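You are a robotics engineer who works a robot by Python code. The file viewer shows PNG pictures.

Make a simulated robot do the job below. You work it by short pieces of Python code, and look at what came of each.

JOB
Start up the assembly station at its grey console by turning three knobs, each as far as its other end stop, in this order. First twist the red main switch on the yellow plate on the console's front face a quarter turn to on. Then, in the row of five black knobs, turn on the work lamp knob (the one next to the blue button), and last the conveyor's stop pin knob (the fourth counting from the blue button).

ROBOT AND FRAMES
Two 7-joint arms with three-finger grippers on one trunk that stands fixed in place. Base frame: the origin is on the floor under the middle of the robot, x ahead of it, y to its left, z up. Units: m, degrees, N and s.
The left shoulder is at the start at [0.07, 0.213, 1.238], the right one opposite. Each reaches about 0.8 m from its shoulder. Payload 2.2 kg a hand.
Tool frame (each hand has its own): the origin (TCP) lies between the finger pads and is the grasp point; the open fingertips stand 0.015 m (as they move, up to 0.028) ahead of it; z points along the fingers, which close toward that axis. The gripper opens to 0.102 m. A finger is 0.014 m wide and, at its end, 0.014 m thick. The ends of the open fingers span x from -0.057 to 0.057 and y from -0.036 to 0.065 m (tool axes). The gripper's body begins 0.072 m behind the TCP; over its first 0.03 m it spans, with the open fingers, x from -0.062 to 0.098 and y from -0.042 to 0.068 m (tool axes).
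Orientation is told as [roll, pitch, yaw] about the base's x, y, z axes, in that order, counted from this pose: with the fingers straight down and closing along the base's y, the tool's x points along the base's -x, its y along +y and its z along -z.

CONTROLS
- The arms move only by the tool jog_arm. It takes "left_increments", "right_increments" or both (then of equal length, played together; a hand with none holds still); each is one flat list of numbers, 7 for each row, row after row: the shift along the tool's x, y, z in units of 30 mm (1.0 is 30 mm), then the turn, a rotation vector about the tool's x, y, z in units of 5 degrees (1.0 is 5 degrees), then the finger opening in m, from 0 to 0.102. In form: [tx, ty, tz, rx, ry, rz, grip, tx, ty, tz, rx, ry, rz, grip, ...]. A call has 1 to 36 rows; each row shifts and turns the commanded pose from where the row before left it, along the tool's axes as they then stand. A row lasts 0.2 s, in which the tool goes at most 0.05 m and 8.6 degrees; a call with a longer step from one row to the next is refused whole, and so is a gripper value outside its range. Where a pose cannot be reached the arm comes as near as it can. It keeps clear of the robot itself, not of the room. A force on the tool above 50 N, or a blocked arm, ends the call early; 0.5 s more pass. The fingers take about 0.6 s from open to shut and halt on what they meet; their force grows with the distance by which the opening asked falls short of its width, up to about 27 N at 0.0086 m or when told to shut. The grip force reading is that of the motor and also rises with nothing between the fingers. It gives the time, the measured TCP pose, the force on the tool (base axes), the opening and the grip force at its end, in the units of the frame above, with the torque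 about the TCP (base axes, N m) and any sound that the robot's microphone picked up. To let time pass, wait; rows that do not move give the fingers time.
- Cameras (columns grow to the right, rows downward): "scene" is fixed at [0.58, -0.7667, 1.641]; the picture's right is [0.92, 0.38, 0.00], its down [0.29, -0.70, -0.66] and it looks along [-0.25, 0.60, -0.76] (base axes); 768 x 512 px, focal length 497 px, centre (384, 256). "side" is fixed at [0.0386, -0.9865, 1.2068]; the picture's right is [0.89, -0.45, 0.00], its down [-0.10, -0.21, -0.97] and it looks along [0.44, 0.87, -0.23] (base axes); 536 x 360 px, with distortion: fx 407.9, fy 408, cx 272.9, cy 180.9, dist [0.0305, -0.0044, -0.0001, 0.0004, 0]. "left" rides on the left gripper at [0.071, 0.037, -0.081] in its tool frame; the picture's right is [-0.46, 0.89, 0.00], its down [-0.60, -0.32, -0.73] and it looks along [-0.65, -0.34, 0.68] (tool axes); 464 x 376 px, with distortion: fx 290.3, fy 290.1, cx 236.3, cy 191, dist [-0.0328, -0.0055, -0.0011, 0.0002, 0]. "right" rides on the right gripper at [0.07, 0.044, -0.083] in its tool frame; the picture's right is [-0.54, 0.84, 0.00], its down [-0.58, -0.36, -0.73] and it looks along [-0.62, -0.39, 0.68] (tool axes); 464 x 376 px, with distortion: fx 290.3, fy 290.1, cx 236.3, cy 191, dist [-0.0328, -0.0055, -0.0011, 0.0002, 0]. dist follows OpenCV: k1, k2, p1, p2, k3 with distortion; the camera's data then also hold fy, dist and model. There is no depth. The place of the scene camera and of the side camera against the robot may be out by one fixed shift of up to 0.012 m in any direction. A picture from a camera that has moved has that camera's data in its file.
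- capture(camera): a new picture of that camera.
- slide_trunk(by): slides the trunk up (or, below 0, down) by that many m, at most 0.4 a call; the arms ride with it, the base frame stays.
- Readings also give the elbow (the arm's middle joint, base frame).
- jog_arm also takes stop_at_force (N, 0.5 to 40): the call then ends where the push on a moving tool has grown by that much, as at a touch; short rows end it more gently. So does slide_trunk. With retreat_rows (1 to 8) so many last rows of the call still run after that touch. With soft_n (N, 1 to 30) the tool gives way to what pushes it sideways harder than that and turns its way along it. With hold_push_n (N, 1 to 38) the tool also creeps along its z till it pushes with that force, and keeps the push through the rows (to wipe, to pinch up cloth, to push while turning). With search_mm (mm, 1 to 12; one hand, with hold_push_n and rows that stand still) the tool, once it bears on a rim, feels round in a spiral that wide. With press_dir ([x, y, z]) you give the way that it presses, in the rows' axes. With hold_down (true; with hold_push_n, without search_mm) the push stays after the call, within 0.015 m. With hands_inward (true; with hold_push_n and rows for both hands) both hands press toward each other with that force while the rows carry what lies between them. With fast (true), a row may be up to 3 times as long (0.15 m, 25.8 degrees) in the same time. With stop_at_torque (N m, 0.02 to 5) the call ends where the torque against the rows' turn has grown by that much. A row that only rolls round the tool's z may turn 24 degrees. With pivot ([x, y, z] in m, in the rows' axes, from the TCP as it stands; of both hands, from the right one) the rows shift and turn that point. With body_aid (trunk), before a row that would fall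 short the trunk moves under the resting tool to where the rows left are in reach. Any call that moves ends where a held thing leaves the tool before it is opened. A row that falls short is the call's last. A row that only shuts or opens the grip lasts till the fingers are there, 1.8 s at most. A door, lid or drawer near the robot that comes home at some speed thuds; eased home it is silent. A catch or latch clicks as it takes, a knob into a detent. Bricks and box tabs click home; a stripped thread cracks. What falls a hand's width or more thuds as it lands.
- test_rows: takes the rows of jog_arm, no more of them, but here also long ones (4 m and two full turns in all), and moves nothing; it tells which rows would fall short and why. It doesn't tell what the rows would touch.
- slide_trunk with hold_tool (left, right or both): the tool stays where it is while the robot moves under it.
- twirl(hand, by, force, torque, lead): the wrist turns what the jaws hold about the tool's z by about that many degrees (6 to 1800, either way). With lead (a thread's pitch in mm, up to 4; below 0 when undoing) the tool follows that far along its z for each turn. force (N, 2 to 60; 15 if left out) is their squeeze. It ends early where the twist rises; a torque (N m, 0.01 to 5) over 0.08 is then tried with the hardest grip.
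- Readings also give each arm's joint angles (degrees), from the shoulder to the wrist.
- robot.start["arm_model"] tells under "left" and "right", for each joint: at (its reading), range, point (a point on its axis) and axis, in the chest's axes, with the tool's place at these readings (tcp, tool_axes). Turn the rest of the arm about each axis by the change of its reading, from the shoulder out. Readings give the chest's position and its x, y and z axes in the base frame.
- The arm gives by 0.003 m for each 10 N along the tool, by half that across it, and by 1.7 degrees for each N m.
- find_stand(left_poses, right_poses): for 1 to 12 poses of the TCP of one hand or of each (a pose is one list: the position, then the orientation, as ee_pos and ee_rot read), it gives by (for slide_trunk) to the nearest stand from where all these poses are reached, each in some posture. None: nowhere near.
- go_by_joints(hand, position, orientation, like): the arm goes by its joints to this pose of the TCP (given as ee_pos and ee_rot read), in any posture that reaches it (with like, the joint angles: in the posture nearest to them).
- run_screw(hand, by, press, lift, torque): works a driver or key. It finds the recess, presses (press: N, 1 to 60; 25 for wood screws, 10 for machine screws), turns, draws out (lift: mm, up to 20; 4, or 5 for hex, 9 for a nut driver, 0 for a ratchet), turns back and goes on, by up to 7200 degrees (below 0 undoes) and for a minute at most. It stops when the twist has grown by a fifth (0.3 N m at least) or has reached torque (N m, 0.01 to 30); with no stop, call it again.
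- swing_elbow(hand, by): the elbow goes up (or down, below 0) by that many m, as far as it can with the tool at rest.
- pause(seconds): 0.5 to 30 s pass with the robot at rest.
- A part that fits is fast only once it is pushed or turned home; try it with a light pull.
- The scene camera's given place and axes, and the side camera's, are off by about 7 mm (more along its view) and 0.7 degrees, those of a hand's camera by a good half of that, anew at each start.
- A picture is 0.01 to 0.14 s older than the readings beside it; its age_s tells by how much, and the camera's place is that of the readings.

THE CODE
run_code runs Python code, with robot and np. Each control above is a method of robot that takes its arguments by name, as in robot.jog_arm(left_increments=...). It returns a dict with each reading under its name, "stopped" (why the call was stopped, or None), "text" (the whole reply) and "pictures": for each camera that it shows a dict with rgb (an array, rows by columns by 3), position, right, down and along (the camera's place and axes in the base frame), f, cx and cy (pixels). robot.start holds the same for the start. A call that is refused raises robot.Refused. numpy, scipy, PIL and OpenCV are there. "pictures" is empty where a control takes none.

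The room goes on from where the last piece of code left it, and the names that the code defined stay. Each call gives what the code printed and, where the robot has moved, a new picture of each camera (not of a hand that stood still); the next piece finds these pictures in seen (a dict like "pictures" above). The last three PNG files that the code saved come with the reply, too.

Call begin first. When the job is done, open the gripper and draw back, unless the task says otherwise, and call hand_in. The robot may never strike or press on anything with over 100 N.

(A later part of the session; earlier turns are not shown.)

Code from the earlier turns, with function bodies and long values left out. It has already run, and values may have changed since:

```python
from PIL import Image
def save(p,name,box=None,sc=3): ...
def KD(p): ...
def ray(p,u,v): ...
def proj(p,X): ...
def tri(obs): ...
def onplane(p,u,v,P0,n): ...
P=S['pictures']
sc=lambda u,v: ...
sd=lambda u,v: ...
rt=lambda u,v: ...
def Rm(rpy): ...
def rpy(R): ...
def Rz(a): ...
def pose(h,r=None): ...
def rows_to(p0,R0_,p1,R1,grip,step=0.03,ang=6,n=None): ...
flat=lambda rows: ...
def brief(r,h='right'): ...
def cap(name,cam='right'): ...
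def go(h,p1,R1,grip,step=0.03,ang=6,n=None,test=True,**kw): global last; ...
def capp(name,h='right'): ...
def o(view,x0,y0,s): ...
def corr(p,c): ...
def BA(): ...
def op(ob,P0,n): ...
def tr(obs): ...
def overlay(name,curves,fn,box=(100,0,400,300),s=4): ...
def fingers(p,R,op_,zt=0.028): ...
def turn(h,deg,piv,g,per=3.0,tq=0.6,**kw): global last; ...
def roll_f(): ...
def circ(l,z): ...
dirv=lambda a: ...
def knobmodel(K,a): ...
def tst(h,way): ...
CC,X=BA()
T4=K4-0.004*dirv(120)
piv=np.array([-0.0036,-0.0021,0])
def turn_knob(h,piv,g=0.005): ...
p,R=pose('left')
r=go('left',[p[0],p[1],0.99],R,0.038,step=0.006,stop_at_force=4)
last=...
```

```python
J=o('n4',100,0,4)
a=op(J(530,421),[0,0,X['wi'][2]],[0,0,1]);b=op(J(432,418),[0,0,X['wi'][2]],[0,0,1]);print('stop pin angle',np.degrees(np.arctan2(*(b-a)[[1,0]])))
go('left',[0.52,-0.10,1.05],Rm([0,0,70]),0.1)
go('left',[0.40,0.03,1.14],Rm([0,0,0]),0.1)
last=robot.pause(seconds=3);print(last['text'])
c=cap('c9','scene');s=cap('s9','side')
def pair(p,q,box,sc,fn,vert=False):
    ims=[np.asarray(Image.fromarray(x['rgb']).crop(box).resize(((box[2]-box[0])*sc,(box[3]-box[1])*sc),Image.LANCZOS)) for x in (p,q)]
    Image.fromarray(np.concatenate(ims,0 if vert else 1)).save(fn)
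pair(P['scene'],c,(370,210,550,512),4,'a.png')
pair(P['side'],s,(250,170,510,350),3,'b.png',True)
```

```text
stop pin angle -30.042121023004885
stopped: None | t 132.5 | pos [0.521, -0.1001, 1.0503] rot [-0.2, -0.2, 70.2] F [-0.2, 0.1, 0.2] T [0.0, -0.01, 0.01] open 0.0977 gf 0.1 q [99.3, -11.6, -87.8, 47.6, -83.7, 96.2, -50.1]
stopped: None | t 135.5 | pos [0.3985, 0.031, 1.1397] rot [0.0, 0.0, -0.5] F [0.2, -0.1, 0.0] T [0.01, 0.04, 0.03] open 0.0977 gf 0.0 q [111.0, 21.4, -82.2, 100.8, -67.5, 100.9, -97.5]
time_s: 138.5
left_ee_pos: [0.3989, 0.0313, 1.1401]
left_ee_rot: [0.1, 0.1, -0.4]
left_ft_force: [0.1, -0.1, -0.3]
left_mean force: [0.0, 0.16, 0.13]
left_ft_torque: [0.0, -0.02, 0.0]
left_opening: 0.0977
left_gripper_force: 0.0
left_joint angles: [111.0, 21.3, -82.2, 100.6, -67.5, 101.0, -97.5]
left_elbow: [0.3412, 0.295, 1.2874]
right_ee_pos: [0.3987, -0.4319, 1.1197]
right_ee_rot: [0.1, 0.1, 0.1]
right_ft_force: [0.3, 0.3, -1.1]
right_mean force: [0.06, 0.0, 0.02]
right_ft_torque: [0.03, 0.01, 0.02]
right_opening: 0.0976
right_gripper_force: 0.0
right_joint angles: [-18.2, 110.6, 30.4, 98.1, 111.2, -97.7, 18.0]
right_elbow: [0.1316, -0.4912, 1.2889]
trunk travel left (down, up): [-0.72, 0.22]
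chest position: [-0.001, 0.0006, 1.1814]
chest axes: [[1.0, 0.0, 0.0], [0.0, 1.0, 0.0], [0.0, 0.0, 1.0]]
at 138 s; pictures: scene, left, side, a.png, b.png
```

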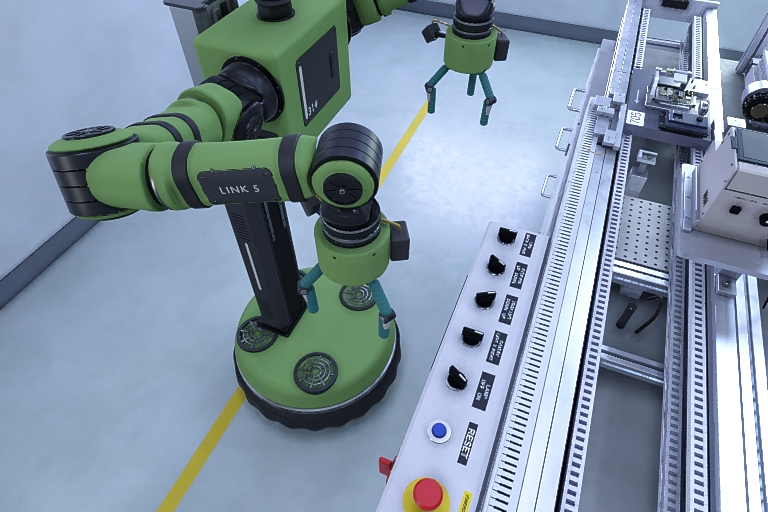

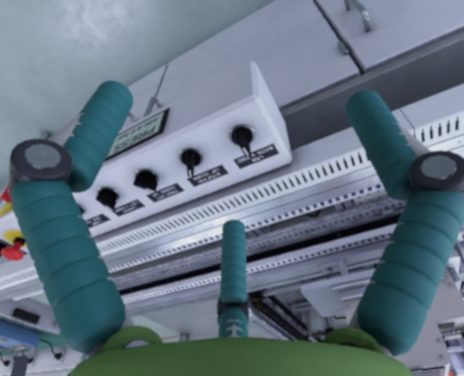

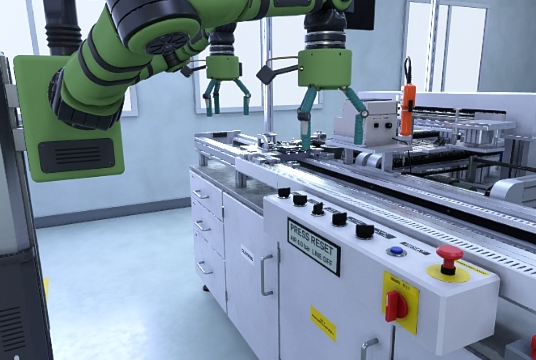

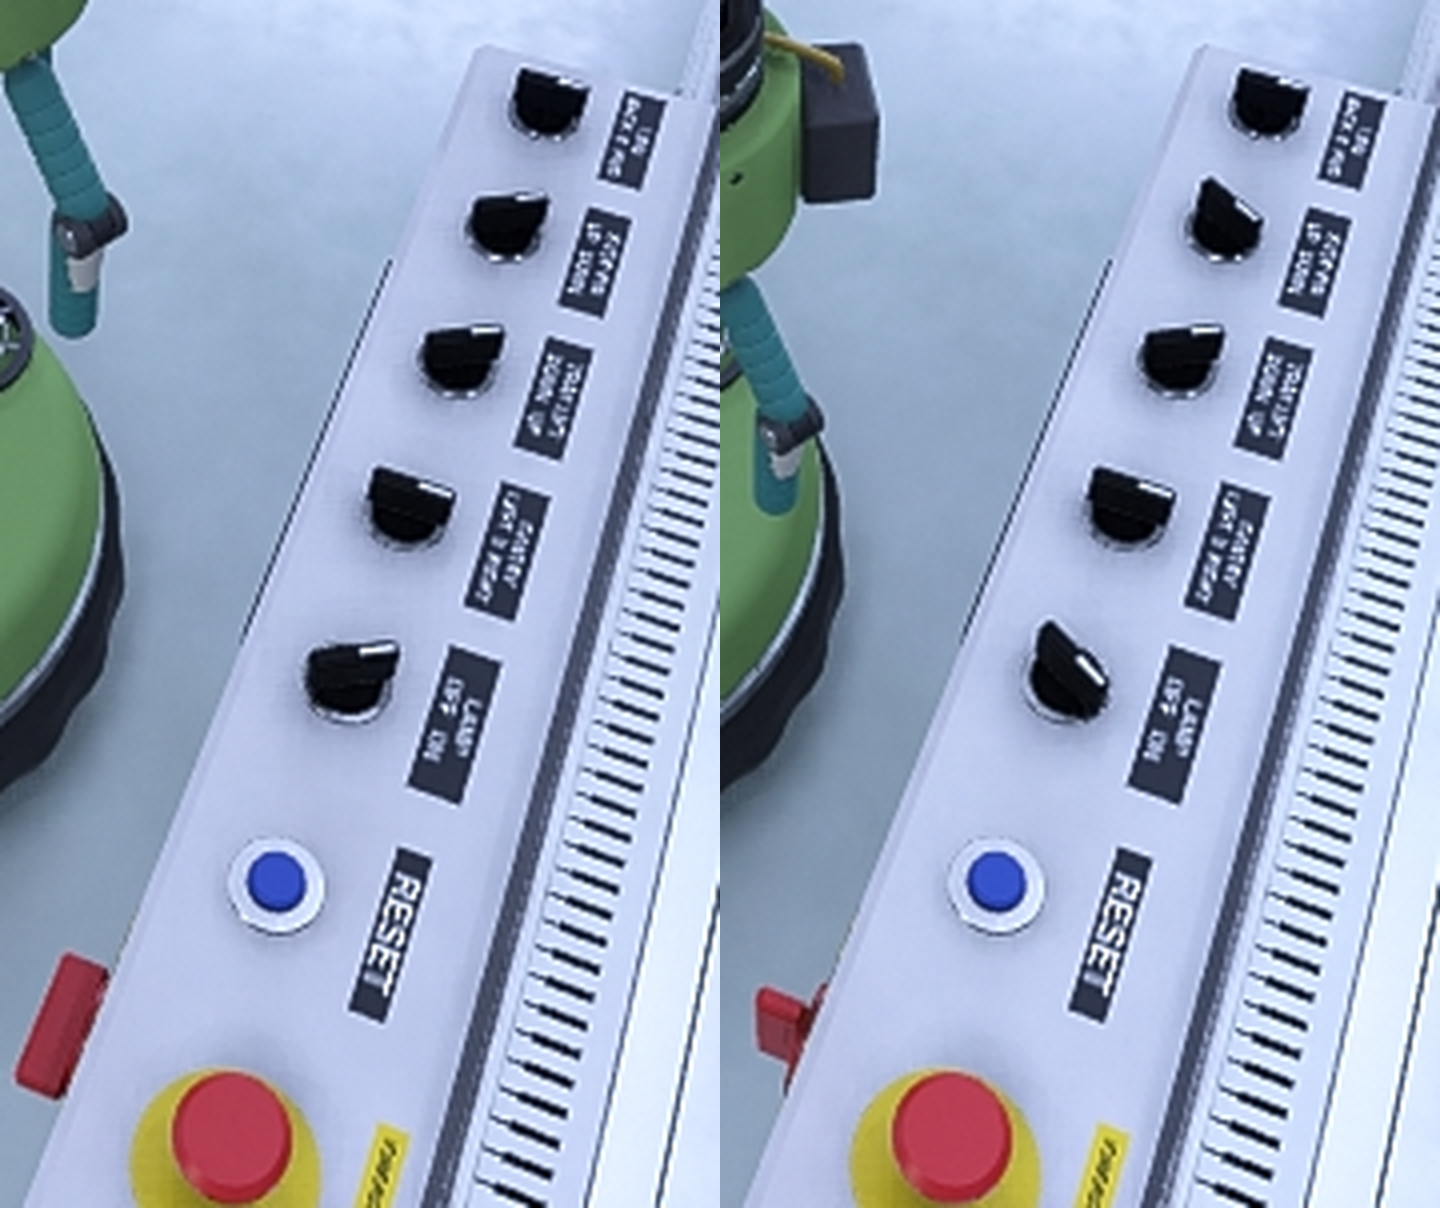

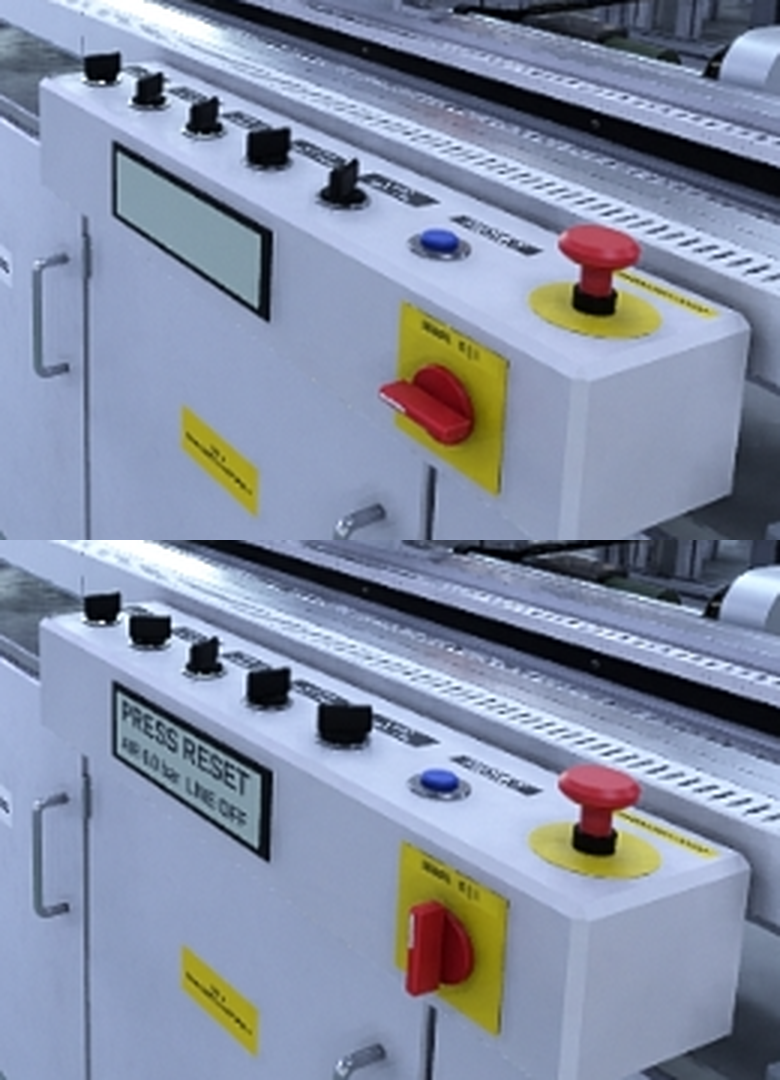

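Request:
hand_in()

```text
Handed in.
```

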